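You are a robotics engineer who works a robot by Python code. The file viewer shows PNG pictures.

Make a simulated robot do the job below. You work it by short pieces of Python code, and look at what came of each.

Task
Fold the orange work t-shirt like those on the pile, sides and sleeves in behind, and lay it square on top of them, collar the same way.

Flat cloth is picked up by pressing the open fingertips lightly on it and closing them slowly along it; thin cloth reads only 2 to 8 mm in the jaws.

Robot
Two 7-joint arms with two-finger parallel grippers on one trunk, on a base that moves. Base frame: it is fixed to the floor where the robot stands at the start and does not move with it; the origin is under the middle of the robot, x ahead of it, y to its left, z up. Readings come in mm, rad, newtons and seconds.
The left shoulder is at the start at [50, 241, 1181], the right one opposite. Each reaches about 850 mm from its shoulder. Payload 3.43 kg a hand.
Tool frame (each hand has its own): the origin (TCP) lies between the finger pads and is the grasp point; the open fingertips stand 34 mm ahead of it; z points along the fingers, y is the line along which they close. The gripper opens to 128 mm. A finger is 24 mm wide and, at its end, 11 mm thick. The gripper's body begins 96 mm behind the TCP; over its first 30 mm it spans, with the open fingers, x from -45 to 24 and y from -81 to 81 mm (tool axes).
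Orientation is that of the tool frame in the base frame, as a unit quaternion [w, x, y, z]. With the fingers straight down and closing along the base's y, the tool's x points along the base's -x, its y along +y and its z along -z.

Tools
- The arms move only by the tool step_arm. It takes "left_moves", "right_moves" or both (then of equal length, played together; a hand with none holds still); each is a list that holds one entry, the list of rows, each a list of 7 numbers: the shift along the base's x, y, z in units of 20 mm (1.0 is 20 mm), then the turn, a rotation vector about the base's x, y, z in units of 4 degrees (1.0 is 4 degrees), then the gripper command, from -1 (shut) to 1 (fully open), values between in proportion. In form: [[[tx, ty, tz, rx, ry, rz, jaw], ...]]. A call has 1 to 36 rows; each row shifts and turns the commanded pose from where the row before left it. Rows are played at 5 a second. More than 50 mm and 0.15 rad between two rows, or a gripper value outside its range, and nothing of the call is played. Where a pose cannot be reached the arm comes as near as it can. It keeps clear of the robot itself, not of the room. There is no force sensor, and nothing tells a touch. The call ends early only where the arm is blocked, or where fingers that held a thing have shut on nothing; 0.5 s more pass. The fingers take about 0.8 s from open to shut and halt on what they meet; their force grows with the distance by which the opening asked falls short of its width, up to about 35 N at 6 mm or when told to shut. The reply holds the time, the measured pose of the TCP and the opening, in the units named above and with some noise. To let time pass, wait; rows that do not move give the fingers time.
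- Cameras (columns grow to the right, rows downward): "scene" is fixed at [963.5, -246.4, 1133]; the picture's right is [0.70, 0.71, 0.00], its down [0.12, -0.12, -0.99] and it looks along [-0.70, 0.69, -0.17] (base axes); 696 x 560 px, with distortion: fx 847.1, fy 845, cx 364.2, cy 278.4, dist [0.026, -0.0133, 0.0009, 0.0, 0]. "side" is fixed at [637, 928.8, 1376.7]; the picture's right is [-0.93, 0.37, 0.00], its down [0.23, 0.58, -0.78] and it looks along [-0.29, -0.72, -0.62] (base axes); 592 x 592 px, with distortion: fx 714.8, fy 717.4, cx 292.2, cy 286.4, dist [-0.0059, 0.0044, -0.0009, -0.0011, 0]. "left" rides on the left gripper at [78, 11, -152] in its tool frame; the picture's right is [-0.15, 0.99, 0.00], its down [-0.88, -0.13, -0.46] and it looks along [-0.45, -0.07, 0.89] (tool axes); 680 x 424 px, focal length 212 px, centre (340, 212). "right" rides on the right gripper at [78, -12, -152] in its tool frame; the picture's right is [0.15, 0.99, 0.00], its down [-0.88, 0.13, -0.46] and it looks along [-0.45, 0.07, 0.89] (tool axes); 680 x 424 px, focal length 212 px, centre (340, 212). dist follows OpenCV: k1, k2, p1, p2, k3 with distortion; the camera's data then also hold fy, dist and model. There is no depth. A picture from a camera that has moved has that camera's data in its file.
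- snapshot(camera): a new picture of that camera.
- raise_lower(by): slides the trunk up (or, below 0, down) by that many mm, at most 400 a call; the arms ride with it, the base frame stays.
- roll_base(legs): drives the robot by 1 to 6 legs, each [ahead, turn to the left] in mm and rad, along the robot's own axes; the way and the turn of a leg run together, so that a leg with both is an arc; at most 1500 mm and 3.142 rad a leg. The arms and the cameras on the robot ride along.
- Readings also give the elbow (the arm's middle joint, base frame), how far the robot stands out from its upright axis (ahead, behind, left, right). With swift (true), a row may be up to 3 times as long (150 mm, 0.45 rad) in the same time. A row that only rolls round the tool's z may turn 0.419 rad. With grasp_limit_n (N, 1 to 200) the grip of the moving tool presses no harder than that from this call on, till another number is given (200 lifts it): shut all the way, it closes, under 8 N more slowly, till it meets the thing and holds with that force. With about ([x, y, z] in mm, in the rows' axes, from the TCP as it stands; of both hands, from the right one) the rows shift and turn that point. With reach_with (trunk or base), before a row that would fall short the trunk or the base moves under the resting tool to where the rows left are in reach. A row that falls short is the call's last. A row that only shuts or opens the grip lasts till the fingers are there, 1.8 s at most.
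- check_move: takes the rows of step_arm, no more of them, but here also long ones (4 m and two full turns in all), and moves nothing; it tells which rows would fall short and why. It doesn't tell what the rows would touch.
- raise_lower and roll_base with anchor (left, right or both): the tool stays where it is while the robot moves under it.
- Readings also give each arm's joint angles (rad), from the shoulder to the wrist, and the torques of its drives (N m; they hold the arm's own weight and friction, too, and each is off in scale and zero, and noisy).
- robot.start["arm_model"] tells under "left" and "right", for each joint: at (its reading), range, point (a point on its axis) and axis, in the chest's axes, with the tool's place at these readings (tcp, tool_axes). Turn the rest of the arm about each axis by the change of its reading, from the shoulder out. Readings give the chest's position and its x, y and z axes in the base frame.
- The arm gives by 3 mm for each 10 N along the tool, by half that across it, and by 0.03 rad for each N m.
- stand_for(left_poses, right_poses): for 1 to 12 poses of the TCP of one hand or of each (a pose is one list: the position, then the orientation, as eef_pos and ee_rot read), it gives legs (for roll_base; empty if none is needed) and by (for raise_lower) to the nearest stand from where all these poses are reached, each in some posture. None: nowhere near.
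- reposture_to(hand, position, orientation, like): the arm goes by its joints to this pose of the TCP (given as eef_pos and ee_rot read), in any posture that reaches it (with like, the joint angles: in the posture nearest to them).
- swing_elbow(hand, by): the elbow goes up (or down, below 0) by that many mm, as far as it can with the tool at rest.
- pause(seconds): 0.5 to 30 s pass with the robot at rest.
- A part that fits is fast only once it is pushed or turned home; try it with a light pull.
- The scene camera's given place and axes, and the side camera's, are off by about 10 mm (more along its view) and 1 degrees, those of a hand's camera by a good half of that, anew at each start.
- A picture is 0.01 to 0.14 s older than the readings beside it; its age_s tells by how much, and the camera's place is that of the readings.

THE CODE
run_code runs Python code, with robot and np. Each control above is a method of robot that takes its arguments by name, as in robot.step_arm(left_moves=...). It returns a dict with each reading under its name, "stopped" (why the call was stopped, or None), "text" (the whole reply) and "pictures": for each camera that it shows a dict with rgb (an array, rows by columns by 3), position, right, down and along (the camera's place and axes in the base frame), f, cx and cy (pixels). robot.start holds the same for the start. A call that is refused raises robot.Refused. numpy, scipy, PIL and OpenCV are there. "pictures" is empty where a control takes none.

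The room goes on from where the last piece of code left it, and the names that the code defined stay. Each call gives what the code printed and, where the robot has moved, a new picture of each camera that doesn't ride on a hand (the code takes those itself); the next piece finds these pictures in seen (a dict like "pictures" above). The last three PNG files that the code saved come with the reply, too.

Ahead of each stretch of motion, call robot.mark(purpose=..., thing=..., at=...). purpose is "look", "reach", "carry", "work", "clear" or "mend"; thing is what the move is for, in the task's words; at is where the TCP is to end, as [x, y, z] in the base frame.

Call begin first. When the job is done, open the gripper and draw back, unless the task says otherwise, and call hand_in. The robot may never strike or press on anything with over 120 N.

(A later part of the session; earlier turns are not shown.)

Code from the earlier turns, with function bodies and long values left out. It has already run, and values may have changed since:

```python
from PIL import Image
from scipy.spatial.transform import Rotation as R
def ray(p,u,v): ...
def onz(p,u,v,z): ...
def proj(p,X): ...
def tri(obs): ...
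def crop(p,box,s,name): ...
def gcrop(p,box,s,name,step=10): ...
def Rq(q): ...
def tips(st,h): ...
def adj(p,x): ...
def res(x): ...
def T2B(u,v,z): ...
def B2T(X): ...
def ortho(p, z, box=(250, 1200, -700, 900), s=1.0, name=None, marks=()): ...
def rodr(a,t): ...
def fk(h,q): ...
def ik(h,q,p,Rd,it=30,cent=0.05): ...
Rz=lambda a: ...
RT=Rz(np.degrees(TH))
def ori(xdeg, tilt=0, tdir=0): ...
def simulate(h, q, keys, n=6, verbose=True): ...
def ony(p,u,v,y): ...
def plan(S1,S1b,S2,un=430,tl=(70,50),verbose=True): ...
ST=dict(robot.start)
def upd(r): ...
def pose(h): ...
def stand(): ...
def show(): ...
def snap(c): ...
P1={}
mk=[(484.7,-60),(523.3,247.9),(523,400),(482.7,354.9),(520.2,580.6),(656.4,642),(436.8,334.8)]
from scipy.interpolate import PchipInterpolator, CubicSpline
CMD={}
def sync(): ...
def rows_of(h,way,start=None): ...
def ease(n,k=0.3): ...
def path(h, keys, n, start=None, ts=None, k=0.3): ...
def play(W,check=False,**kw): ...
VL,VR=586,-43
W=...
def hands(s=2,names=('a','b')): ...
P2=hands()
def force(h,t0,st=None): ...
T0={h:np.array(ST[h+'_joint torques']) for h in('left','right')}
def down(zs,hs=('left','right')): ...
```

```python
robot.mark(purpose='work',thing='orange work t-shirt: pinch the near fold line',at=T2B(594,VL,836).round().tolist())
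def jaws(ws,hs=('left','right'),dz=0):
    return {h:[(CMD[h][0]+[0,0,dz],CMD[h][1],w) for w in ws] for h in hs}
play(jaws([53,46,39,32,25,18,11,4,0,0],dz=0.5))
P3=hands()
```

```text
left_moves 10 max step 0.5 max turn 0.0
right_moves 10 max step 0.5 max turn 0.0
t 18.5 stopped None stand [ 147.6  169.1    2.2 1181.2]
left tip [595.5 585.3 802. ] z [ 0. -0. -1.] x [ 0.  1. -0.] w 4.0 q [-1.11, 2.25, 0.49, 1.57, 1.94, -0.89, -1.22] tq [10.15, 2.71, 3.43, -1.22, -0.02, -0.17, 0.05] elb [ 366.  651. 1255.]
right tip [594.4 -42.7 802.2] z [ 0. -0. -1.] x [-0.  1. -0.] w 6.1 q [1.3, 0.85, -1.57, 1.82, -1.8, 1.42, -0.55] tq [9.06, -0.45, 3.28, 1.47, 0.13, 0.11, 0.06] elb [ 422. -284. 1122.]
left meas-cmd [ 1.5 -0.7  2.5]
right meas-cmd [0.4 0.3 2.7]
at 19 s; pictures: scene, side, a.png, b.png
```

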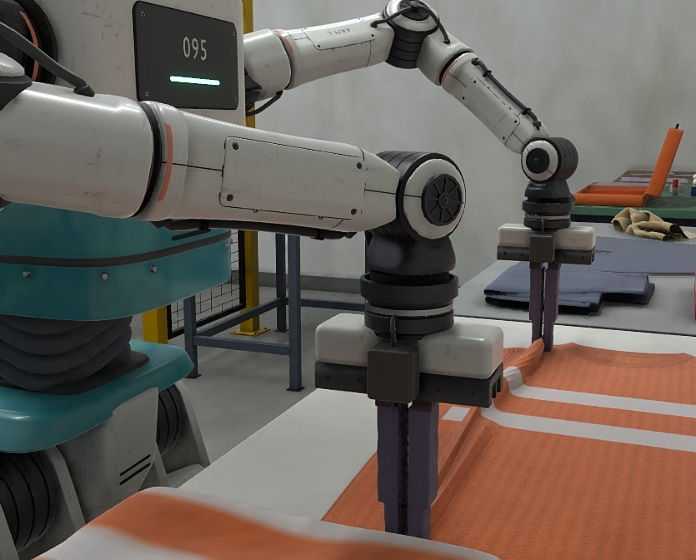

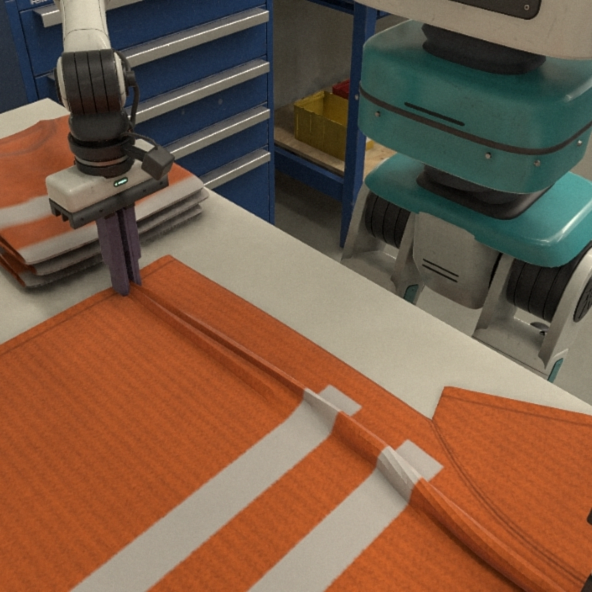

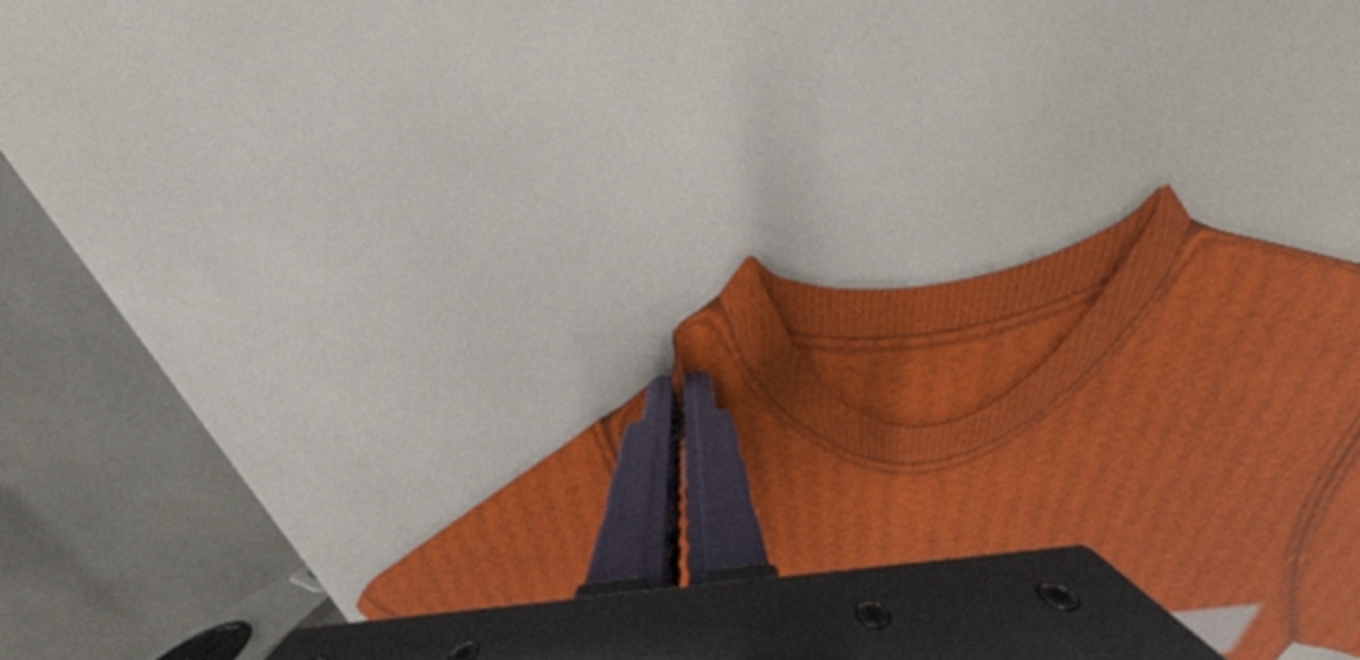

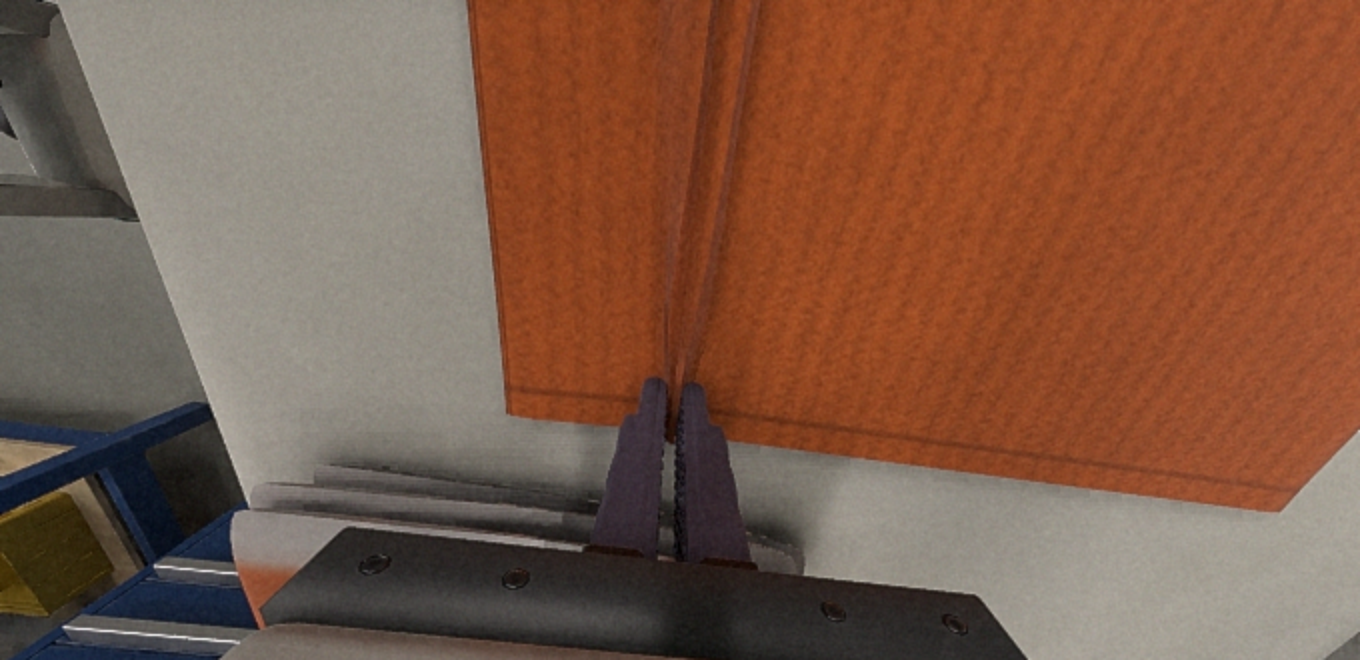

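```python
W={h:path(h,[((606,v,860),ori(90,2,0),0),((700,v,1058),ori(90,12,0),0)],15,ts=[0.24,1]) for h,v in(('left',VL+2),('right',VR-1))}
robot.mark(purpose='work',thing='orange work t-shirt: lift the near fold line so the side and sleeve hang',at=T2B(693,VL,1091).round().tolist())
r=play(W,check=True)
if 'every row is in reach' in r['text']:
    play(W); P4=hands()
```

```text
left_moves 15 max step 25.6 max turn 0.02
right_moves 15 max step 25.6 max turn 0.02
every row is in reach
left_moves 15 max step 25.6 max turn 0.02
right_moves 15 max step 25.6 max turn 0.02
t 22.1 stopped None stand [ 147.6  169.1    2.2 1183.4]
left tip [ 700.   587.8 1058.3] z [ 0.21  0.   -0.98] x [-0.  1.  0.] w 3.8 q [-0.77, 2.35, 0.67, 1.29, 2.11, -1.29, -1.37] tq [14.5, 4.74, 5.27, -3.21, -0.31, 0.37, 0.03] elb [ 346.  627. 1335.]
right tip [ 699.8  -44.  1057.8] z [ 0.21 -0.   -0.98] x [-0.  1. -0.] w 6.1 q [1.72, 0.72, -1.35, 1.56, -1.62, 1.76, -0.72] tq [12.26, -1.68, 4.3, -0.49, -0.48, 0.04, 0.07] elb [ 452. -254. 1225.]
left meas-cmd [-0.  -0.2  0.3]
right meas-cmd [-0.2 -0.  -0.2]
at 23 s; pictures: scene, side, a.png, b.png
```

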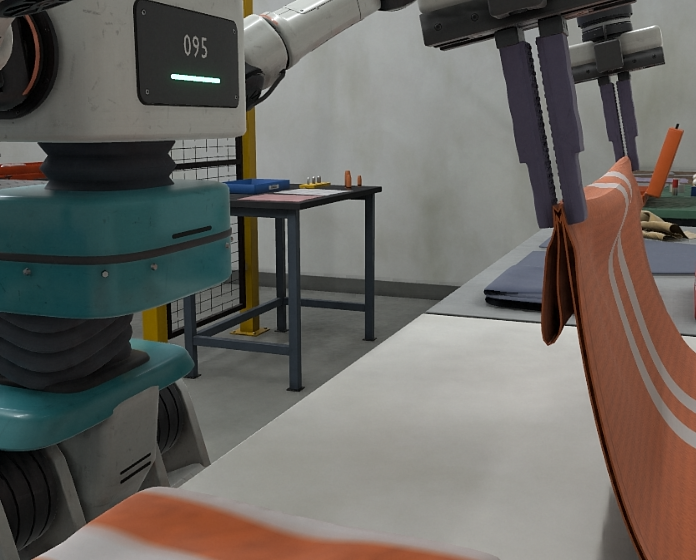

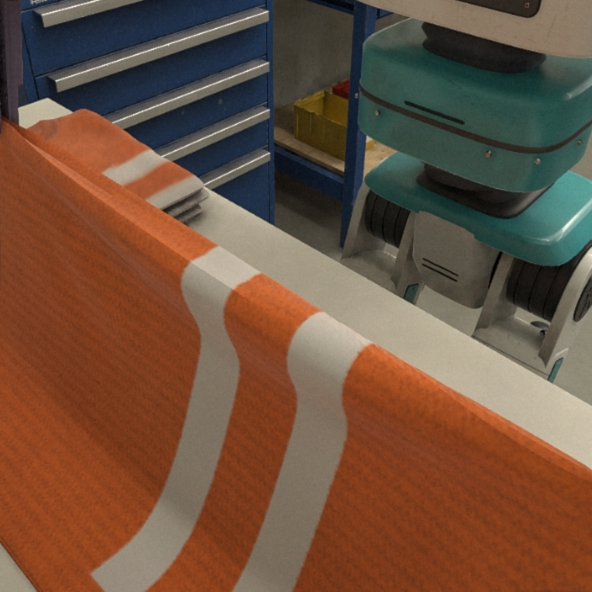

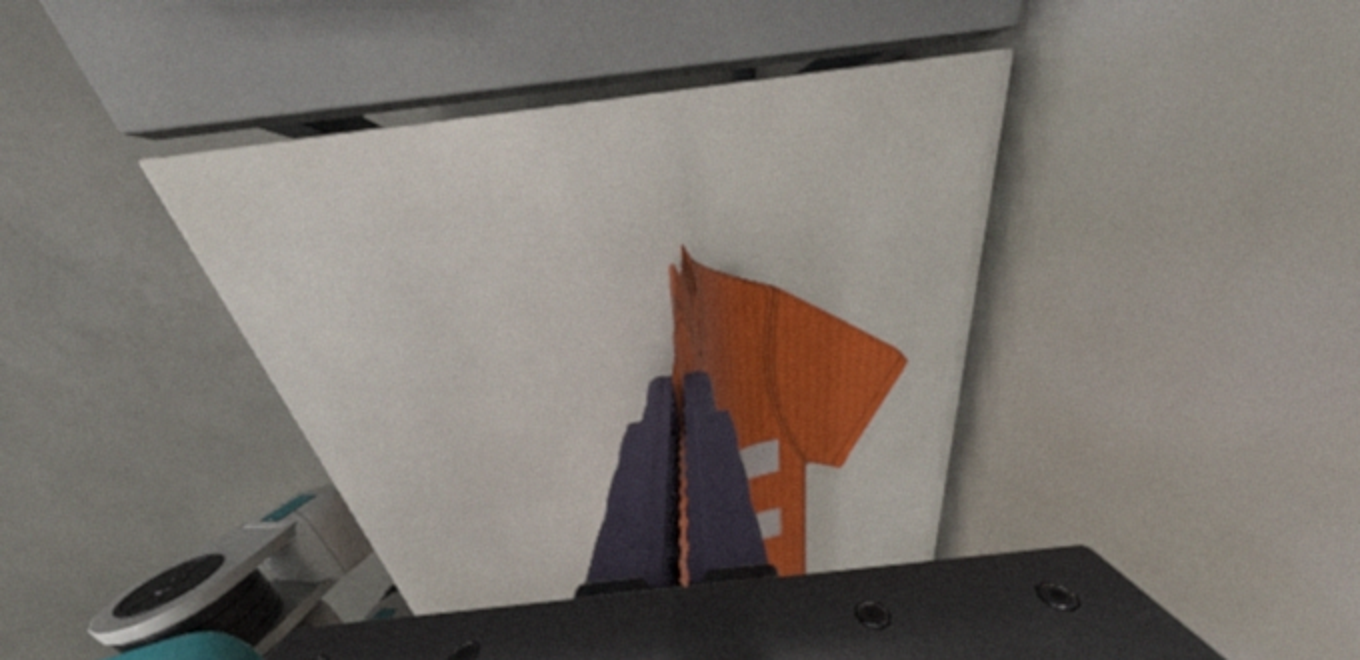

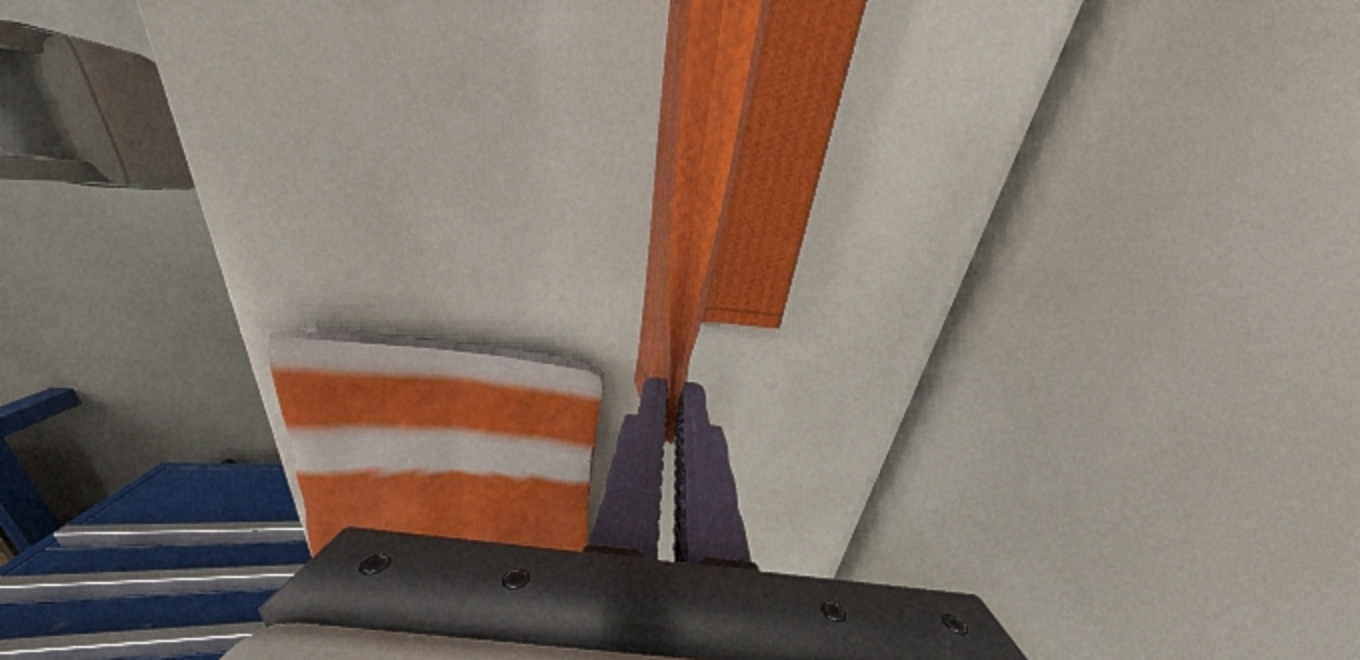

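```python
gcrop(seen['scene'],(500,140,696,400),5,'a.png',step=20)
ortho(P4['left'],802,box=(600,1120,100,750),s=1.5,name='b.png')
im=ortho(P4['right'],849,box=(330,950,-450,100),s=1.8,name='c.png')
print(B2T(onz(P4['right'],390,163.5,802)))
```

```text
[882.12131311 -60.97353789 802.        ]
at 23 s; pictures: a.png, b.png, c.png
```

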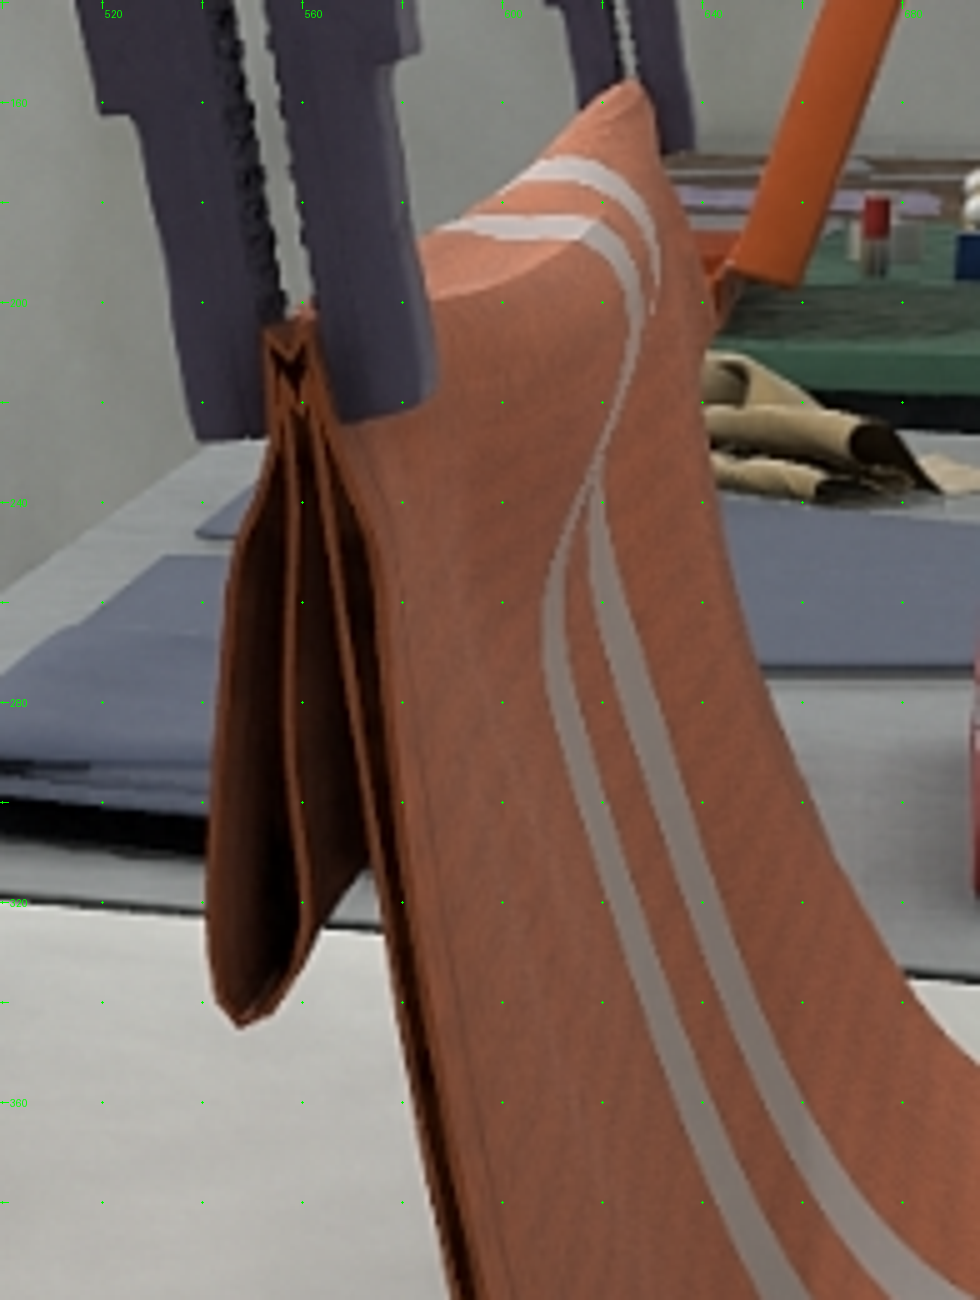

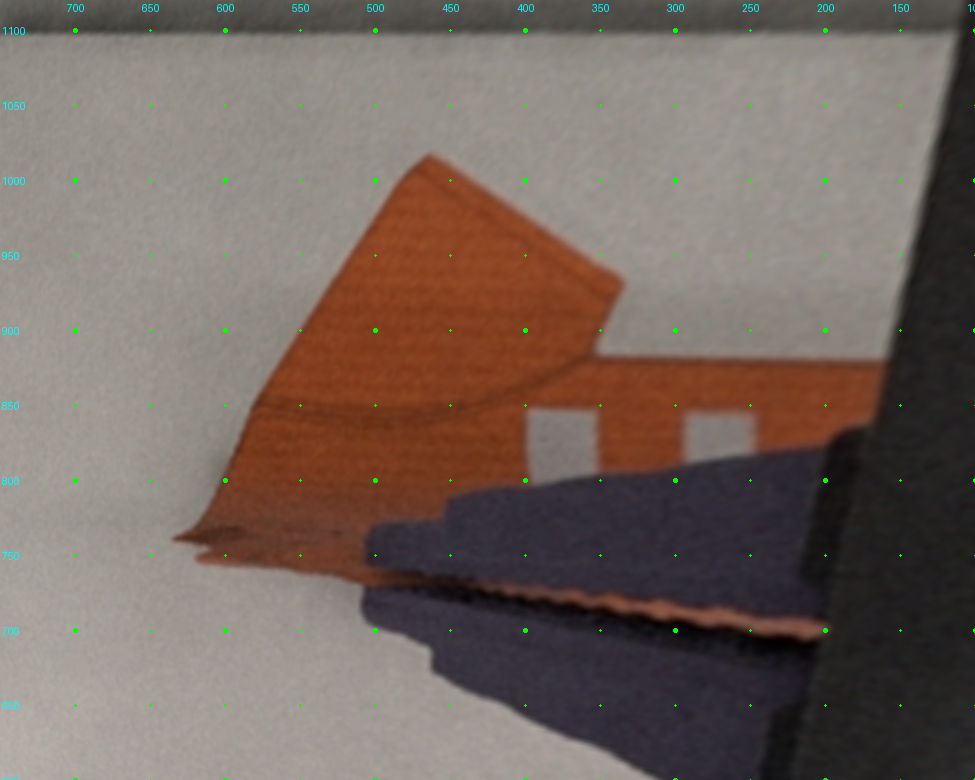

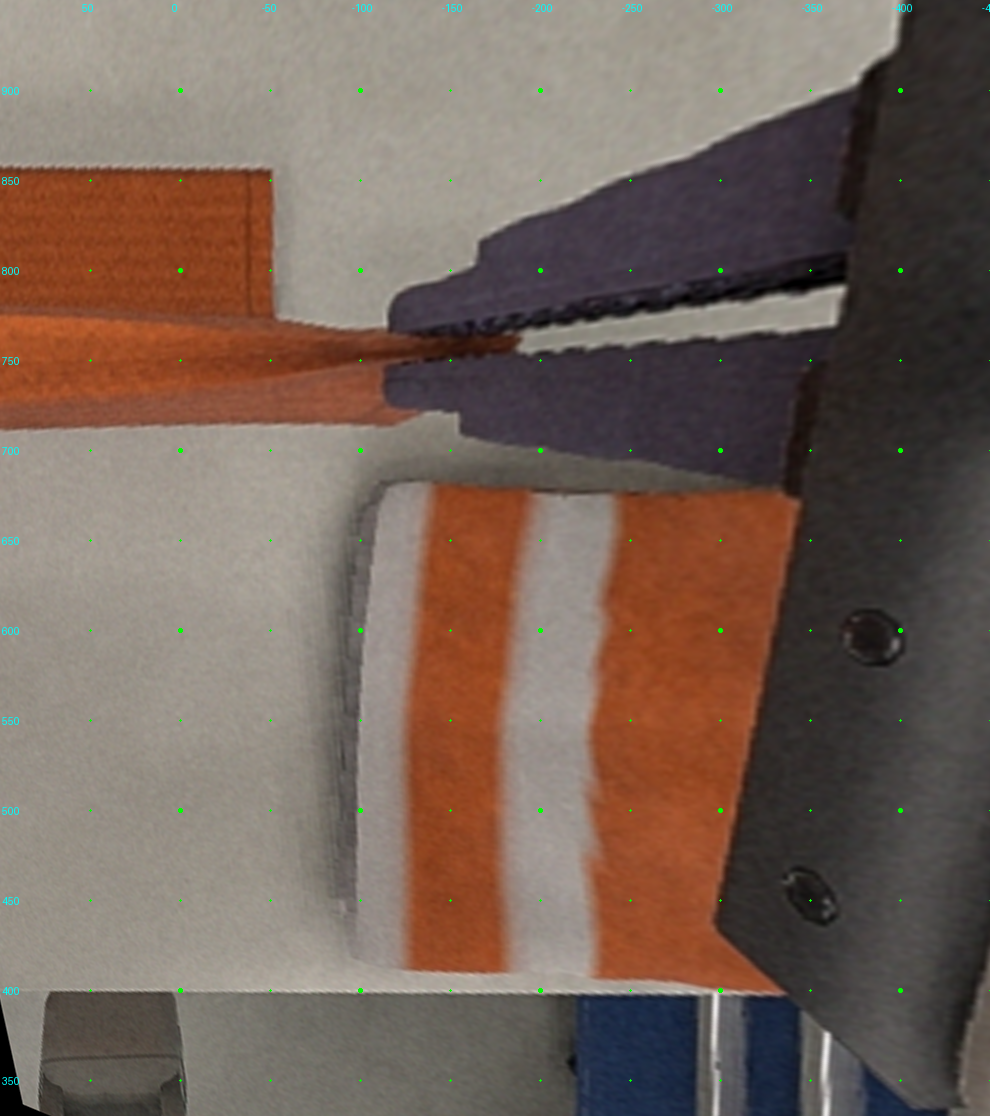

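```python
def lay1(v): return [((678,v,1037),ori(90,12,0),0),((570,v,943),ori(90,16,0),0),((492,v,861),ori(90,19,0),0),((449,v,815),ori(90,20,0),0)]
W={h:path(h,lay1(v),22,k=0.2) for h,v in(('left',VL+2),('right',VR-1))}
robot.mark(purpose='work',thing='orange work t-shirt: fold the near side and sleeve in behind',at=T2B(437,VL,847).round().tolist())
r=play(W,check=True)
if 'every row is in reach' in r['text']:
    play(W); P5=hands()
```

```text
left_moves 22 max step 19.1 max turn 0.009
right_moves 22 max step 19.1 max turn 0.009
right hand would fall short: row 16, 17, 18, 19, 20, 21 (row 16: joint 4 at its end (1 is at the shoulder); short by 7.0 mm and 0.0 rad; the last pose is in reach with the trunk moved by -300.0 mm; with reach_with the robot looks for a place from which the rows are in reach)
at 23 s; pictures: scene, side
```

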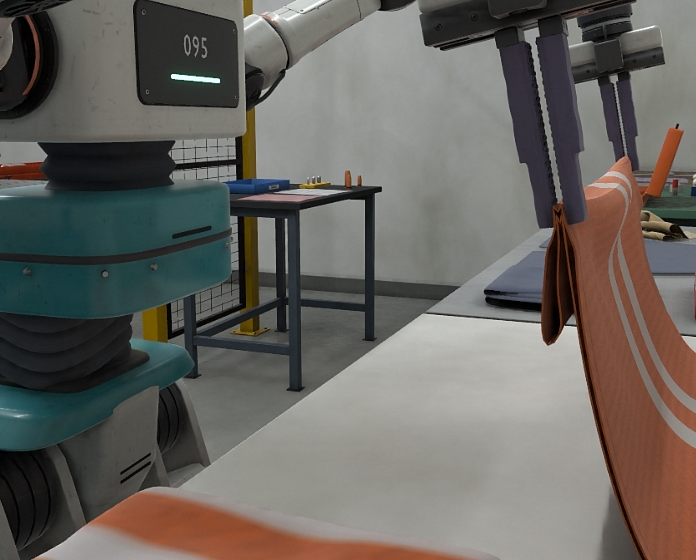

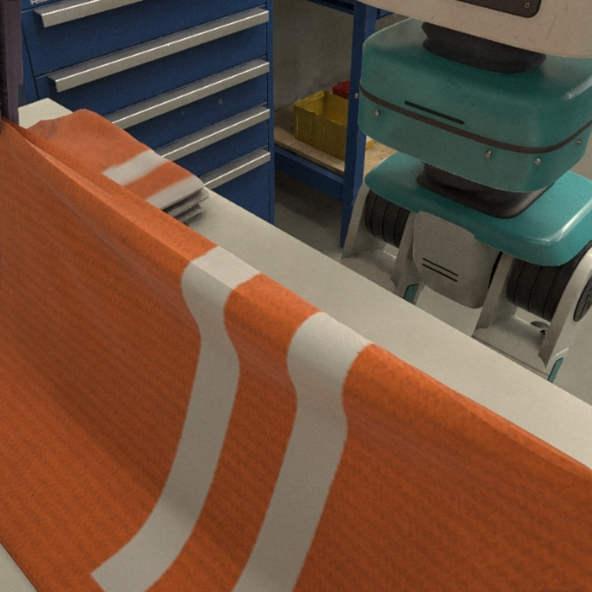

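```python
def lay1(v,t): return [((678,v,1037),ori(90,12,0),0),((570,v,943),ori(90,12+(t-12)*.45,0),0),((492,v,861),ori(90,12+(t-12)*.85,0),0),((450,v,814),ori(90,t,0),0)]
for tr in (6,3,0):
    W={h:path(h,lay1(v,t),22,k=0.2) for h,v,t in(('left',VL+2,15),('right',VR-1,tr))}
    r=play(W,check=True)
    if 'every row is in reach' in r['text']:
        play(W); P5=hands(); break
```

```text
left_moves 22 max step 18.9 max turn 0.003
right_moves 22 max step 18.7 max turn 0.007
every row is in reach
left_moves 22 max step 18.9 max turn 0.003
right_moves 22 max step 18.7 max turn 0.007
t 27.5 stopped None stand [ 147.6  169.1    2.2 1180.8]
left tip [449.4 588.1 814. ] z [ 0.26  0.   -0.97] x [0. 1. 0.] w 3.8 q [-0.64, 0.99, 0.5, 2.31, 1.0, -1.47, -1.23] tq [2.51, 7.25, 5.14, 2.54, -0.2, 0.21, 0.01] elb [  93.  671. 1041.]
right tip [449.5 -44.2 814.3] z [ 0.11 -0.   -0.99] x [-0.  1. -0.] w 6.1 q [1.22, 1.11, -1.65, 2.47, -2.09, 1.44, -0.13] tq [6.92, 1.66, 3.31, 3.21, -0.04, 0.21, 0.0] elb [ 360. -335. 1126.]
left meas-cmd [-0.6  0.1  0. ]
right meas-cmd [-0.5 -0.2  0.3]
at 28 s; pictures: scene, side, a.png, b.png
```

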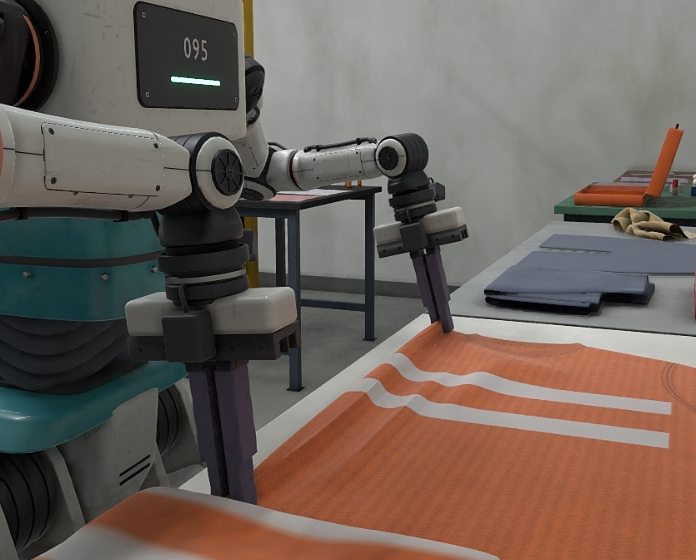

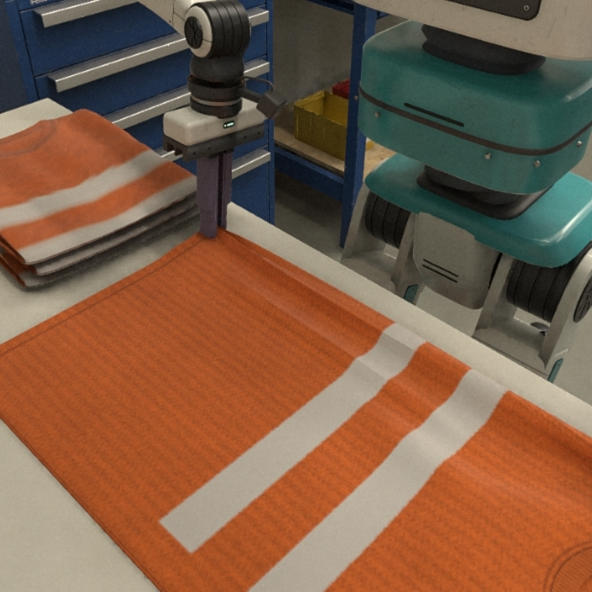

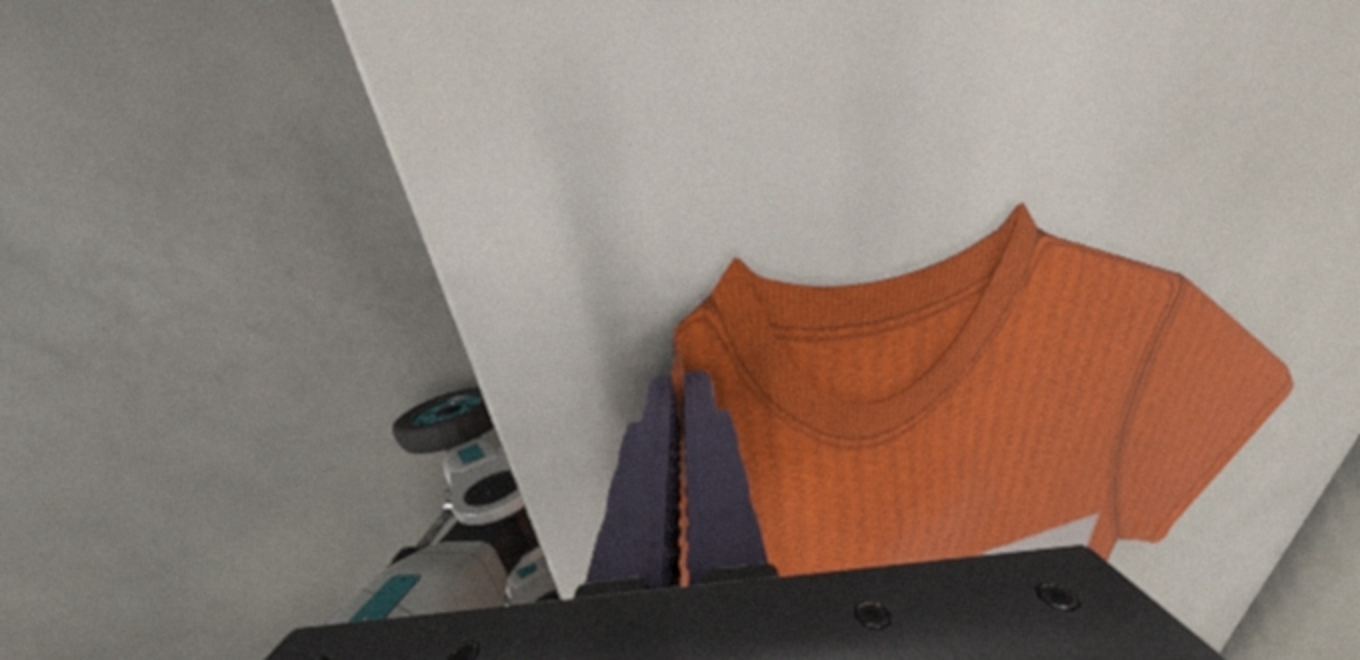

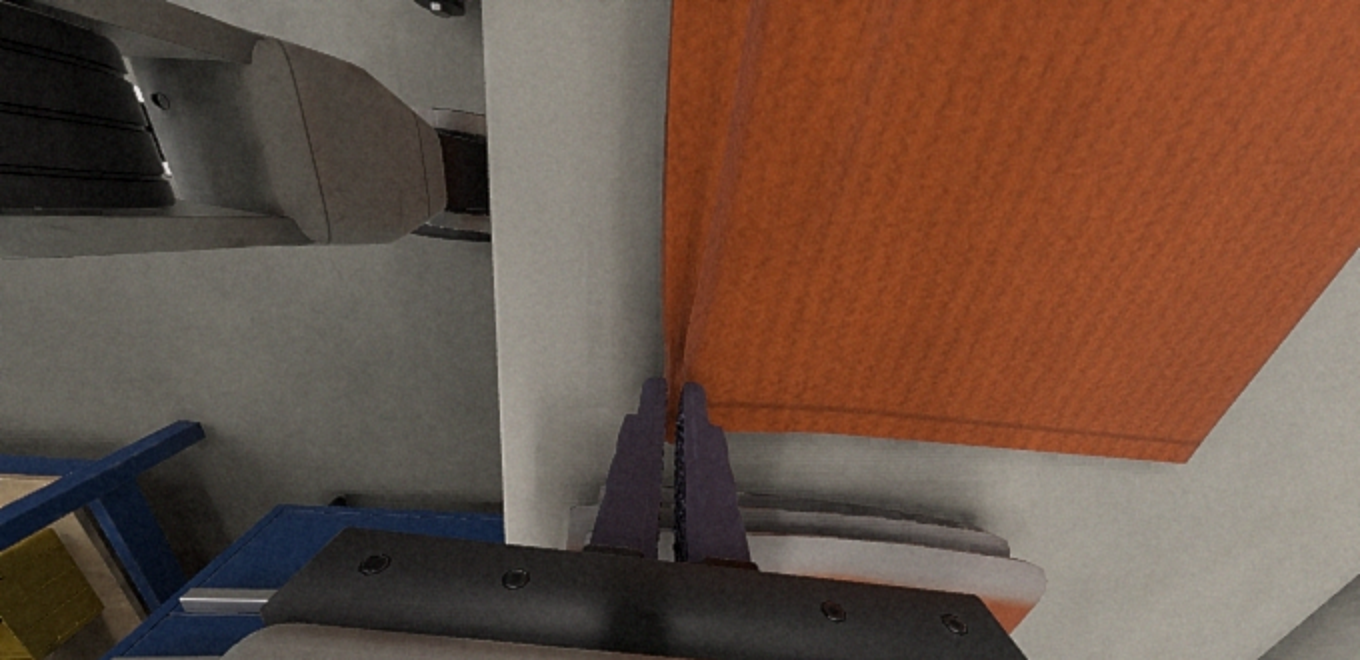

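```python
robot.mark(purpose='clear',thing='orange work t-shirt: let go of the near fold',at=T2B(640,VL,945).round().tolist())
W={}
for h,v in(('left',VL+2),('right',VR-1)):
    p,Rm,w=CMD[h]
    w1=[(p+[0,0,1],Rm,20),(p+[0,0,2],Rm,36),(p+[0,0,3],Rm,44),(p+[0,0,6],Rm,48)]
    w1+=path(h,[((455,v,870),Rm,56),((540,v,915),ori(90,3,0),60),((650,v,915),ori(90),60)],11,start=w1[-1])
    W[h]=w1
r=play(W,check=True)
if 'every row is in reach' in r['text']:
    play(W); P6={c:snap(c) for c in('left','right','side')}
    ortho(P6['left'],804,box=(340,1000,100,750),s=1.5,name='a.png')
    ortho(P6['right'],804,box=(340,1000,-200,400),s=1.5,name='b.png')
    ortho(P6['side'],804,box=(340,1000,-200,700),s=1.4,name='c.png')
```

```text
left_moves 15 max step 37.3 max turn 0.066
right_moves 15 max step 35.7 max turn 0.017
every row is in reach
left_moves 15 max step 37.3 max turn 0.066
right_moves 15 max step 35.7 max turn 0.017
t 32.0 stopped None stand [ 147.6  169.1    2.2 1182.7]
left tip [650.1 588.7 915.3] z [ 0.  0. -1.] x [-0.  1.  0.] w 59.4 q [-1.0, 2.32, 0.62, 1.37, 2.08, -1.19, -1.34] tq [13.51, 3.87, 5.72, -2.9, 0.08, 0.0, -0.04] elb [ 371.  636. 1288.]
right tip [649.5 -44.9 915.5] z [ 0. -0. -1.] x [-0.  1. -0.] w 59.4 q [1.5, 0.77, -1.46, 1.63, -1.62, 1.64, -0.68] tq [12.62, -1.08, 4.94, 0.69, -0.01, 0.06, -0.05] elb [ 446. -266. 1167.]
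left meas-cmd [0.1 0.7 0.3]
right meas-cmd [-0.5 -0.9  0.5]
at 32 s; pictures: scene, side, a.png, b.png, c.png
```

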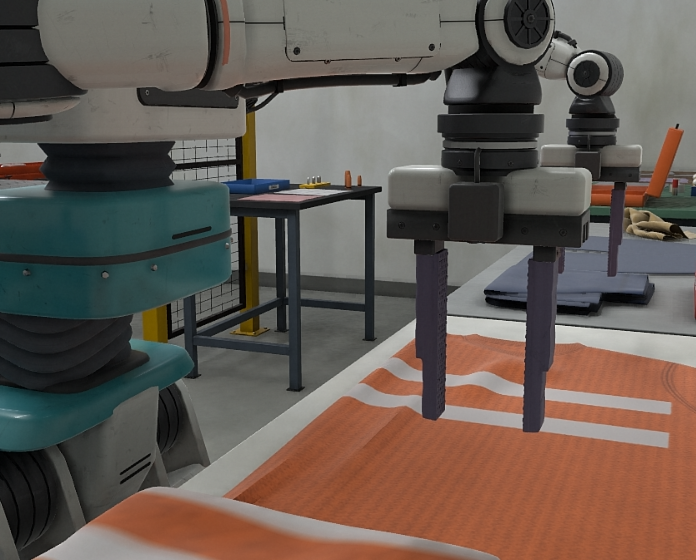

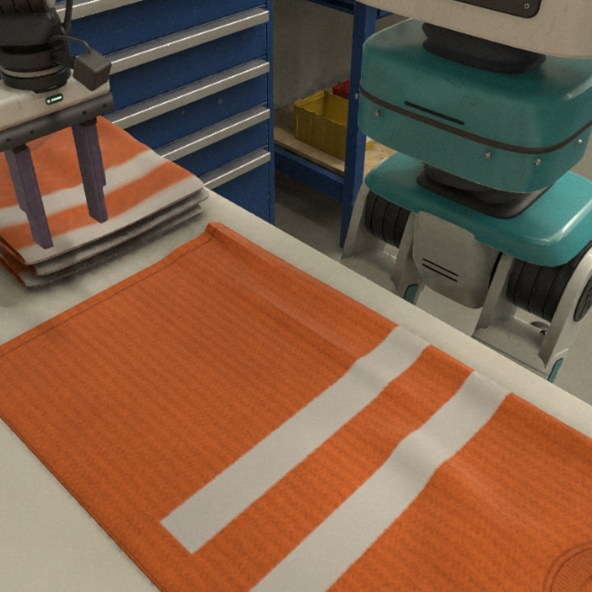

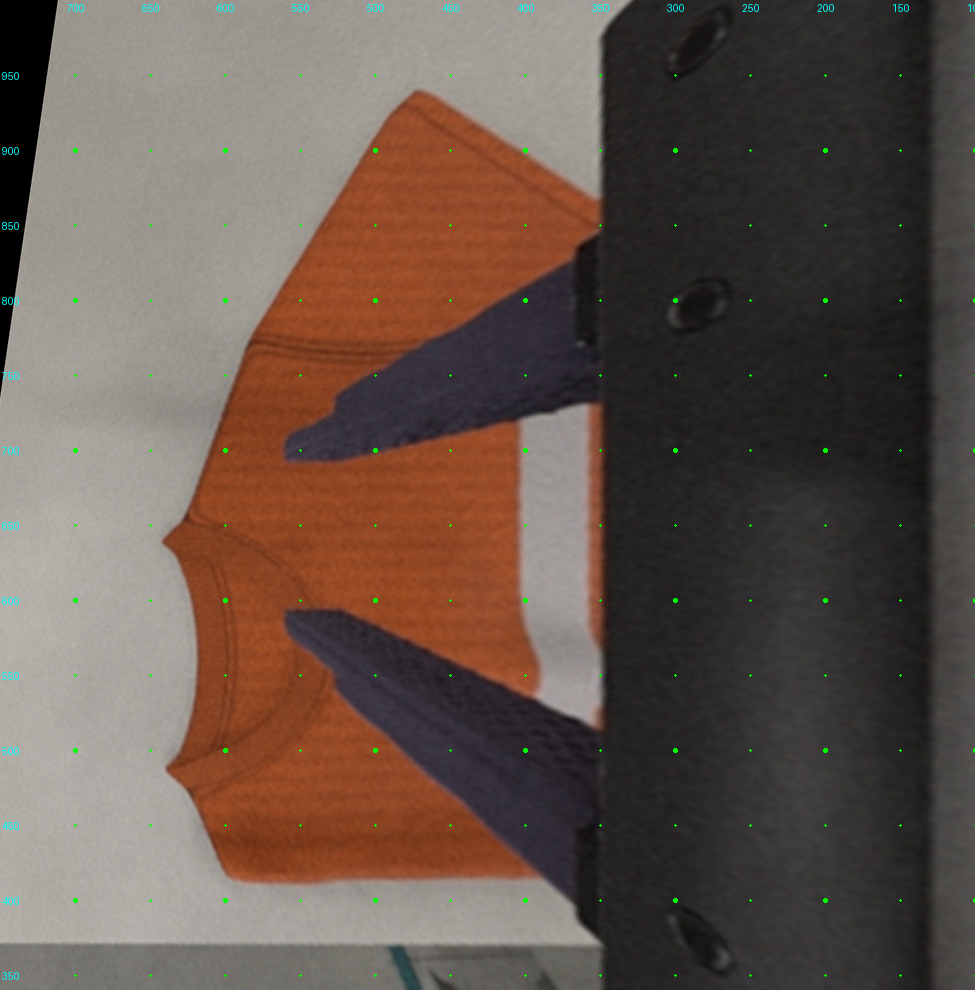

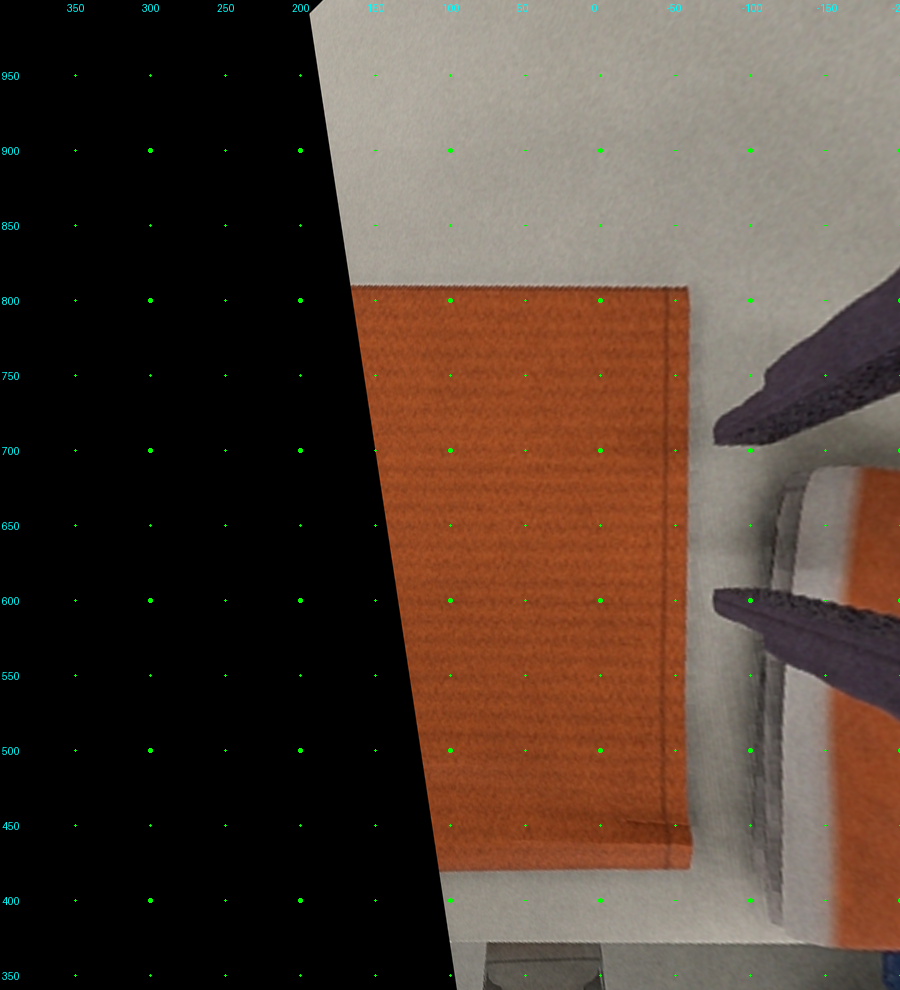

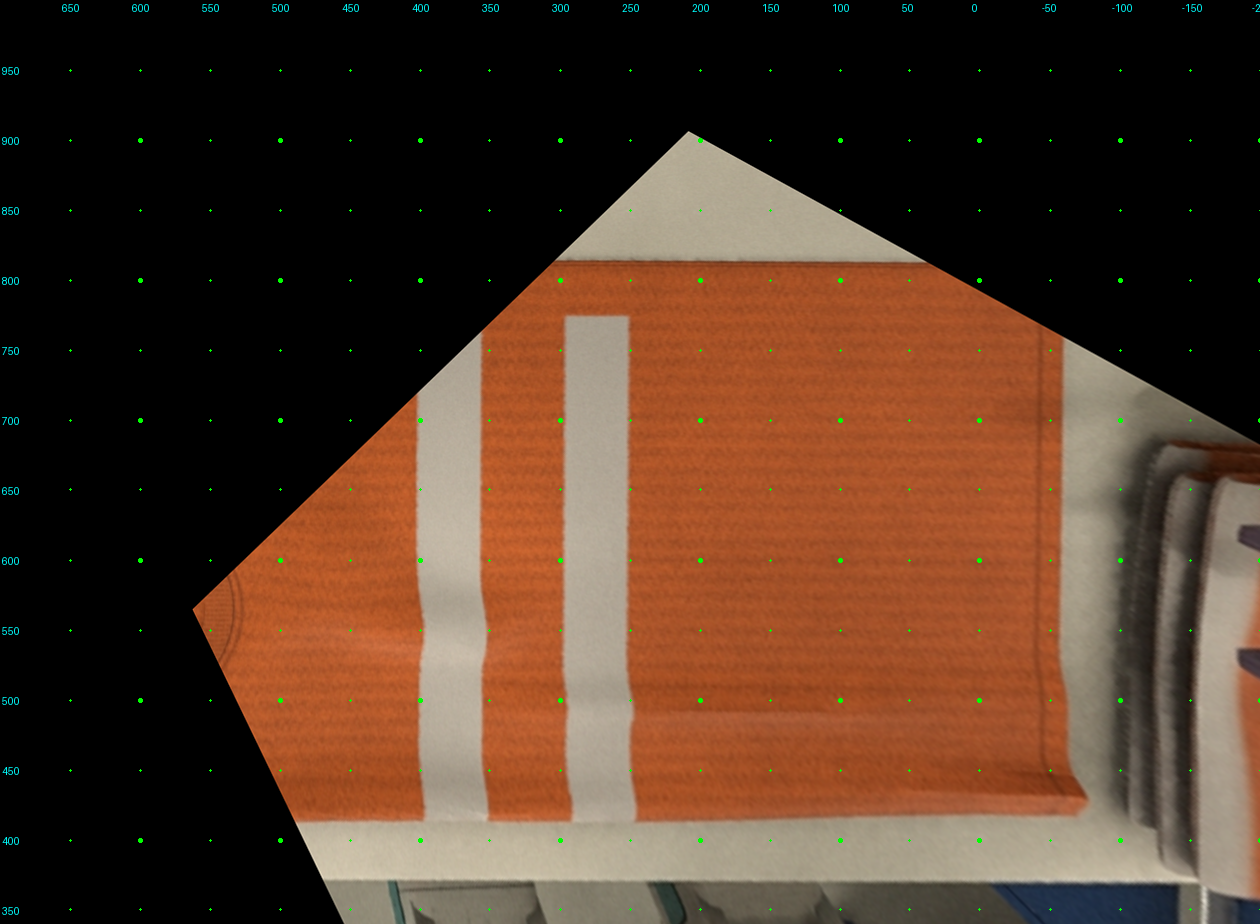

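```python
UF=696
robot.mark(purpose='reach',thing='orange work t-shirt, far fold line at shoulder and hem',at=T2B(UF,588,836).round().tolist())
W={}
for h,v in(('left',587),('right',-41)):
    w1=path(h,[((UF-6,v,860),ori(90),60),((UF,v,808),ori(90),60)],8)
    w1+=[(np.array([UF,v,z]),ori(90),60) for z in(803,800,799)]
    W[h]=w1
r=play(W,check=True)
if 'every row is in reach' in r['text']:
    play(W)
    if all(1<(pose(h)[0]-CMD[h][0])[2]<6 for h in W):
        robot.mark(purpose='work',thing='orange work t-shirt: pinch the far fold line',at=T2B(UF,588,836).round().tolist())
        play(jaws([53,46,39,32,25,18,11,4,0,0],dz=0.3))
    P7=hands()
```

```text
left_moves 11 max step 20.2 max turn 0.0
right_moves 11 max step 20.2 max turn 0.0
left hand would fall short: row 6, 7, 8, 10 (row 6: joint 1, 2 at its end (1 is at the shoulder); short by 21.0 mm and 0.0 rad; another posture of the arm reaches the last pose; with reach_with the robot looks for a place from which the rows are in reach)
at 32 s; pictures: scene, side
```

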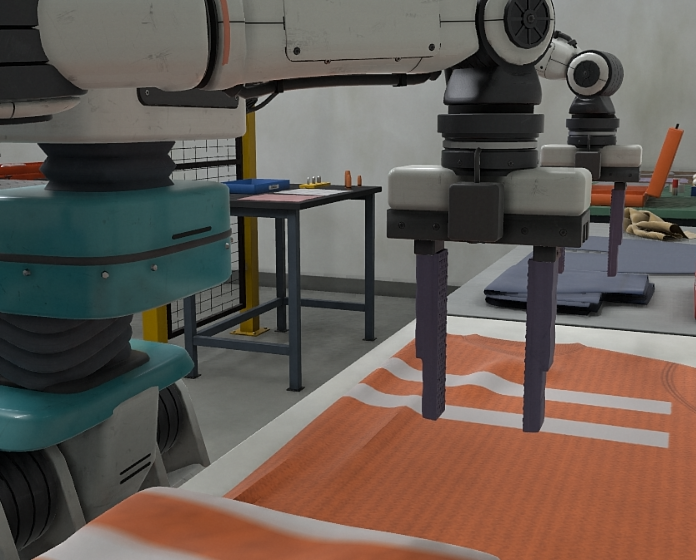

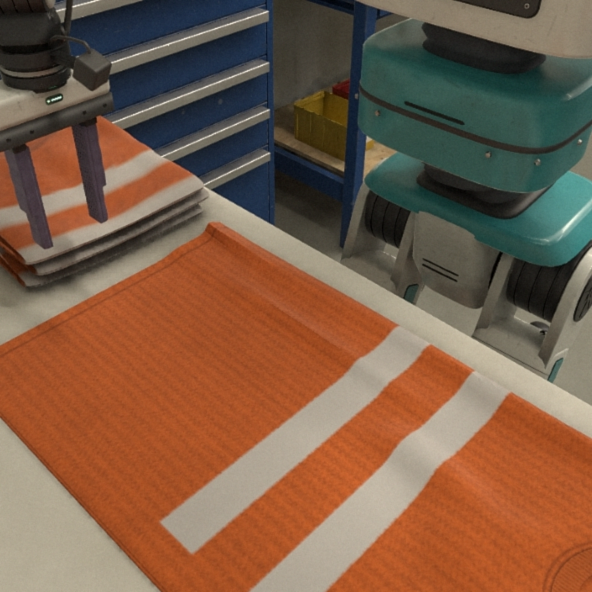

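```python
S=stand(); Rb=Rz(S[2]); o=np.array([S[0],S[1],0])+[0,0,S[3]]
o=B2T(np.array(ST['chest position']))
q0=np.array(ST['left_joint angles'])
tip=np.array([690,587,885.]); Rm=ori(90)
for seed in ([1.2,0.7,-1.2,1.1,1.25,-1.55,-1.35],[1.6,0.8,-1.7,1.1,1.6,-1.55,-1.35],[0.8,0.6,-0.7,1.1,0.9,-1.7,-1.35]):
    q1,ep,er,pts=ik('left',seed,Rb.T@(tip-34*Rm[:,2]-o),Rb.T@Rm,cent=0)
    print(q1.round(2),ep,er,(Rb@pts[3]+o).round())
    for s in np.linspace(0,1,7):
        x_,Rr_,pts,_=fk('left',q0+(q1-q0)*s); print('   ',(Rb@(x_+34*Rr_[:,2])+o).round(),(Rb@Rr_[:,2]).round(2),(Rb@pts[3]+o).round())
```

```text
[ 1.29  0.83 -1.15  1.14  1.31 -1.68 -1.35] 1.7053025658242404e-13 6.223993806188146e-16 [ 394.  633. 1128.]
    [650. 589. 915.] [ 0.  0. -1.] [ 370.  635. 1288.]
    [591. 758. 973.] [ 0.07  0.11 -0.99] [ 280.  682. 1298.]
    [510. 836. 951.] [ 0.07  0.07 -1.  ] [ 211.  711. 1254.]
    [480. 825. 879.] [ 0.05 -0.07 -1.  ] [ 193.  720. 1181.]
    [519. 753. 820.] [ 0.01 -0.19 -0.98] [ 232.  709. 1117.]
    [601. 663. 819.] [-0.03 -0.18 -0.98] [ 310.  680. 1094.]
    [690. 587. 885.] [-0.  0. -1.] [ 394.  633. 1128.]
[ 1.58  0.86 -1.68  1.14  1.62 -1.48 -1.33] 3.26540580689313e-13 7.811705032590847e-16 [ 395.  639. 1182.]
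    [650. 589. 915.] [ 0.  0. -1.] [ 370.  635. 1288.]
    [583. 764. 970.] [ 0.08  0.09 -0.99] [ 275.  682. 1302.]
    [500. 833. 935.] [ 0.09  0.01 -1.  ] [ 204.  711. 1257.]
    [479. 802. 853.] [ 0.08 -0.16 -0.98] [ 191.  720. 1183.]
    [529. 714. 799.] [ 0.03 -0.29 -0.96] [ 239.  710. 1127.]
    [609. 628. 809.] [-0.03 -0.25 -0.97] [ 321.  682. 1123.]
    [690. 587. 885.] [-0.  0. -1.] [ 395.  639. 1182.]
[ 1.06  0.69 -0.64  1.14  0.94 -1.88 -1.45] 2.1268859807002749e-13 2.1287042533775567e-16 [ 401.  606. 1075.]
    [650. 589. 915.] [ 0.  0. -1.] [ 370.  635. 1288.]
    [595. 757. 976.] [ 0.07  0.13 -0.99] [ 281.  685. 1290.]
    [515. 842. 960.] [ 0.07  0.11 -0.99] [ 213.  713. 1241.]
    [478. 843. 891.] [ 0.04  0.01 -1.  ] [ 194.  719. 1163.]
    [512. 780. 828.] [-0.   -0.11 -0.99] [ 231.  702. 1090.]
    [595. 686. 820.] [-0.03 -0.13 -0.99] [ 310.  664. 1055.]
    [690. 587. 885.] [-0.  0. -1.] [ 401.  606. 1075.]
at 32 s; pictures: none, as the robot has not moved
```

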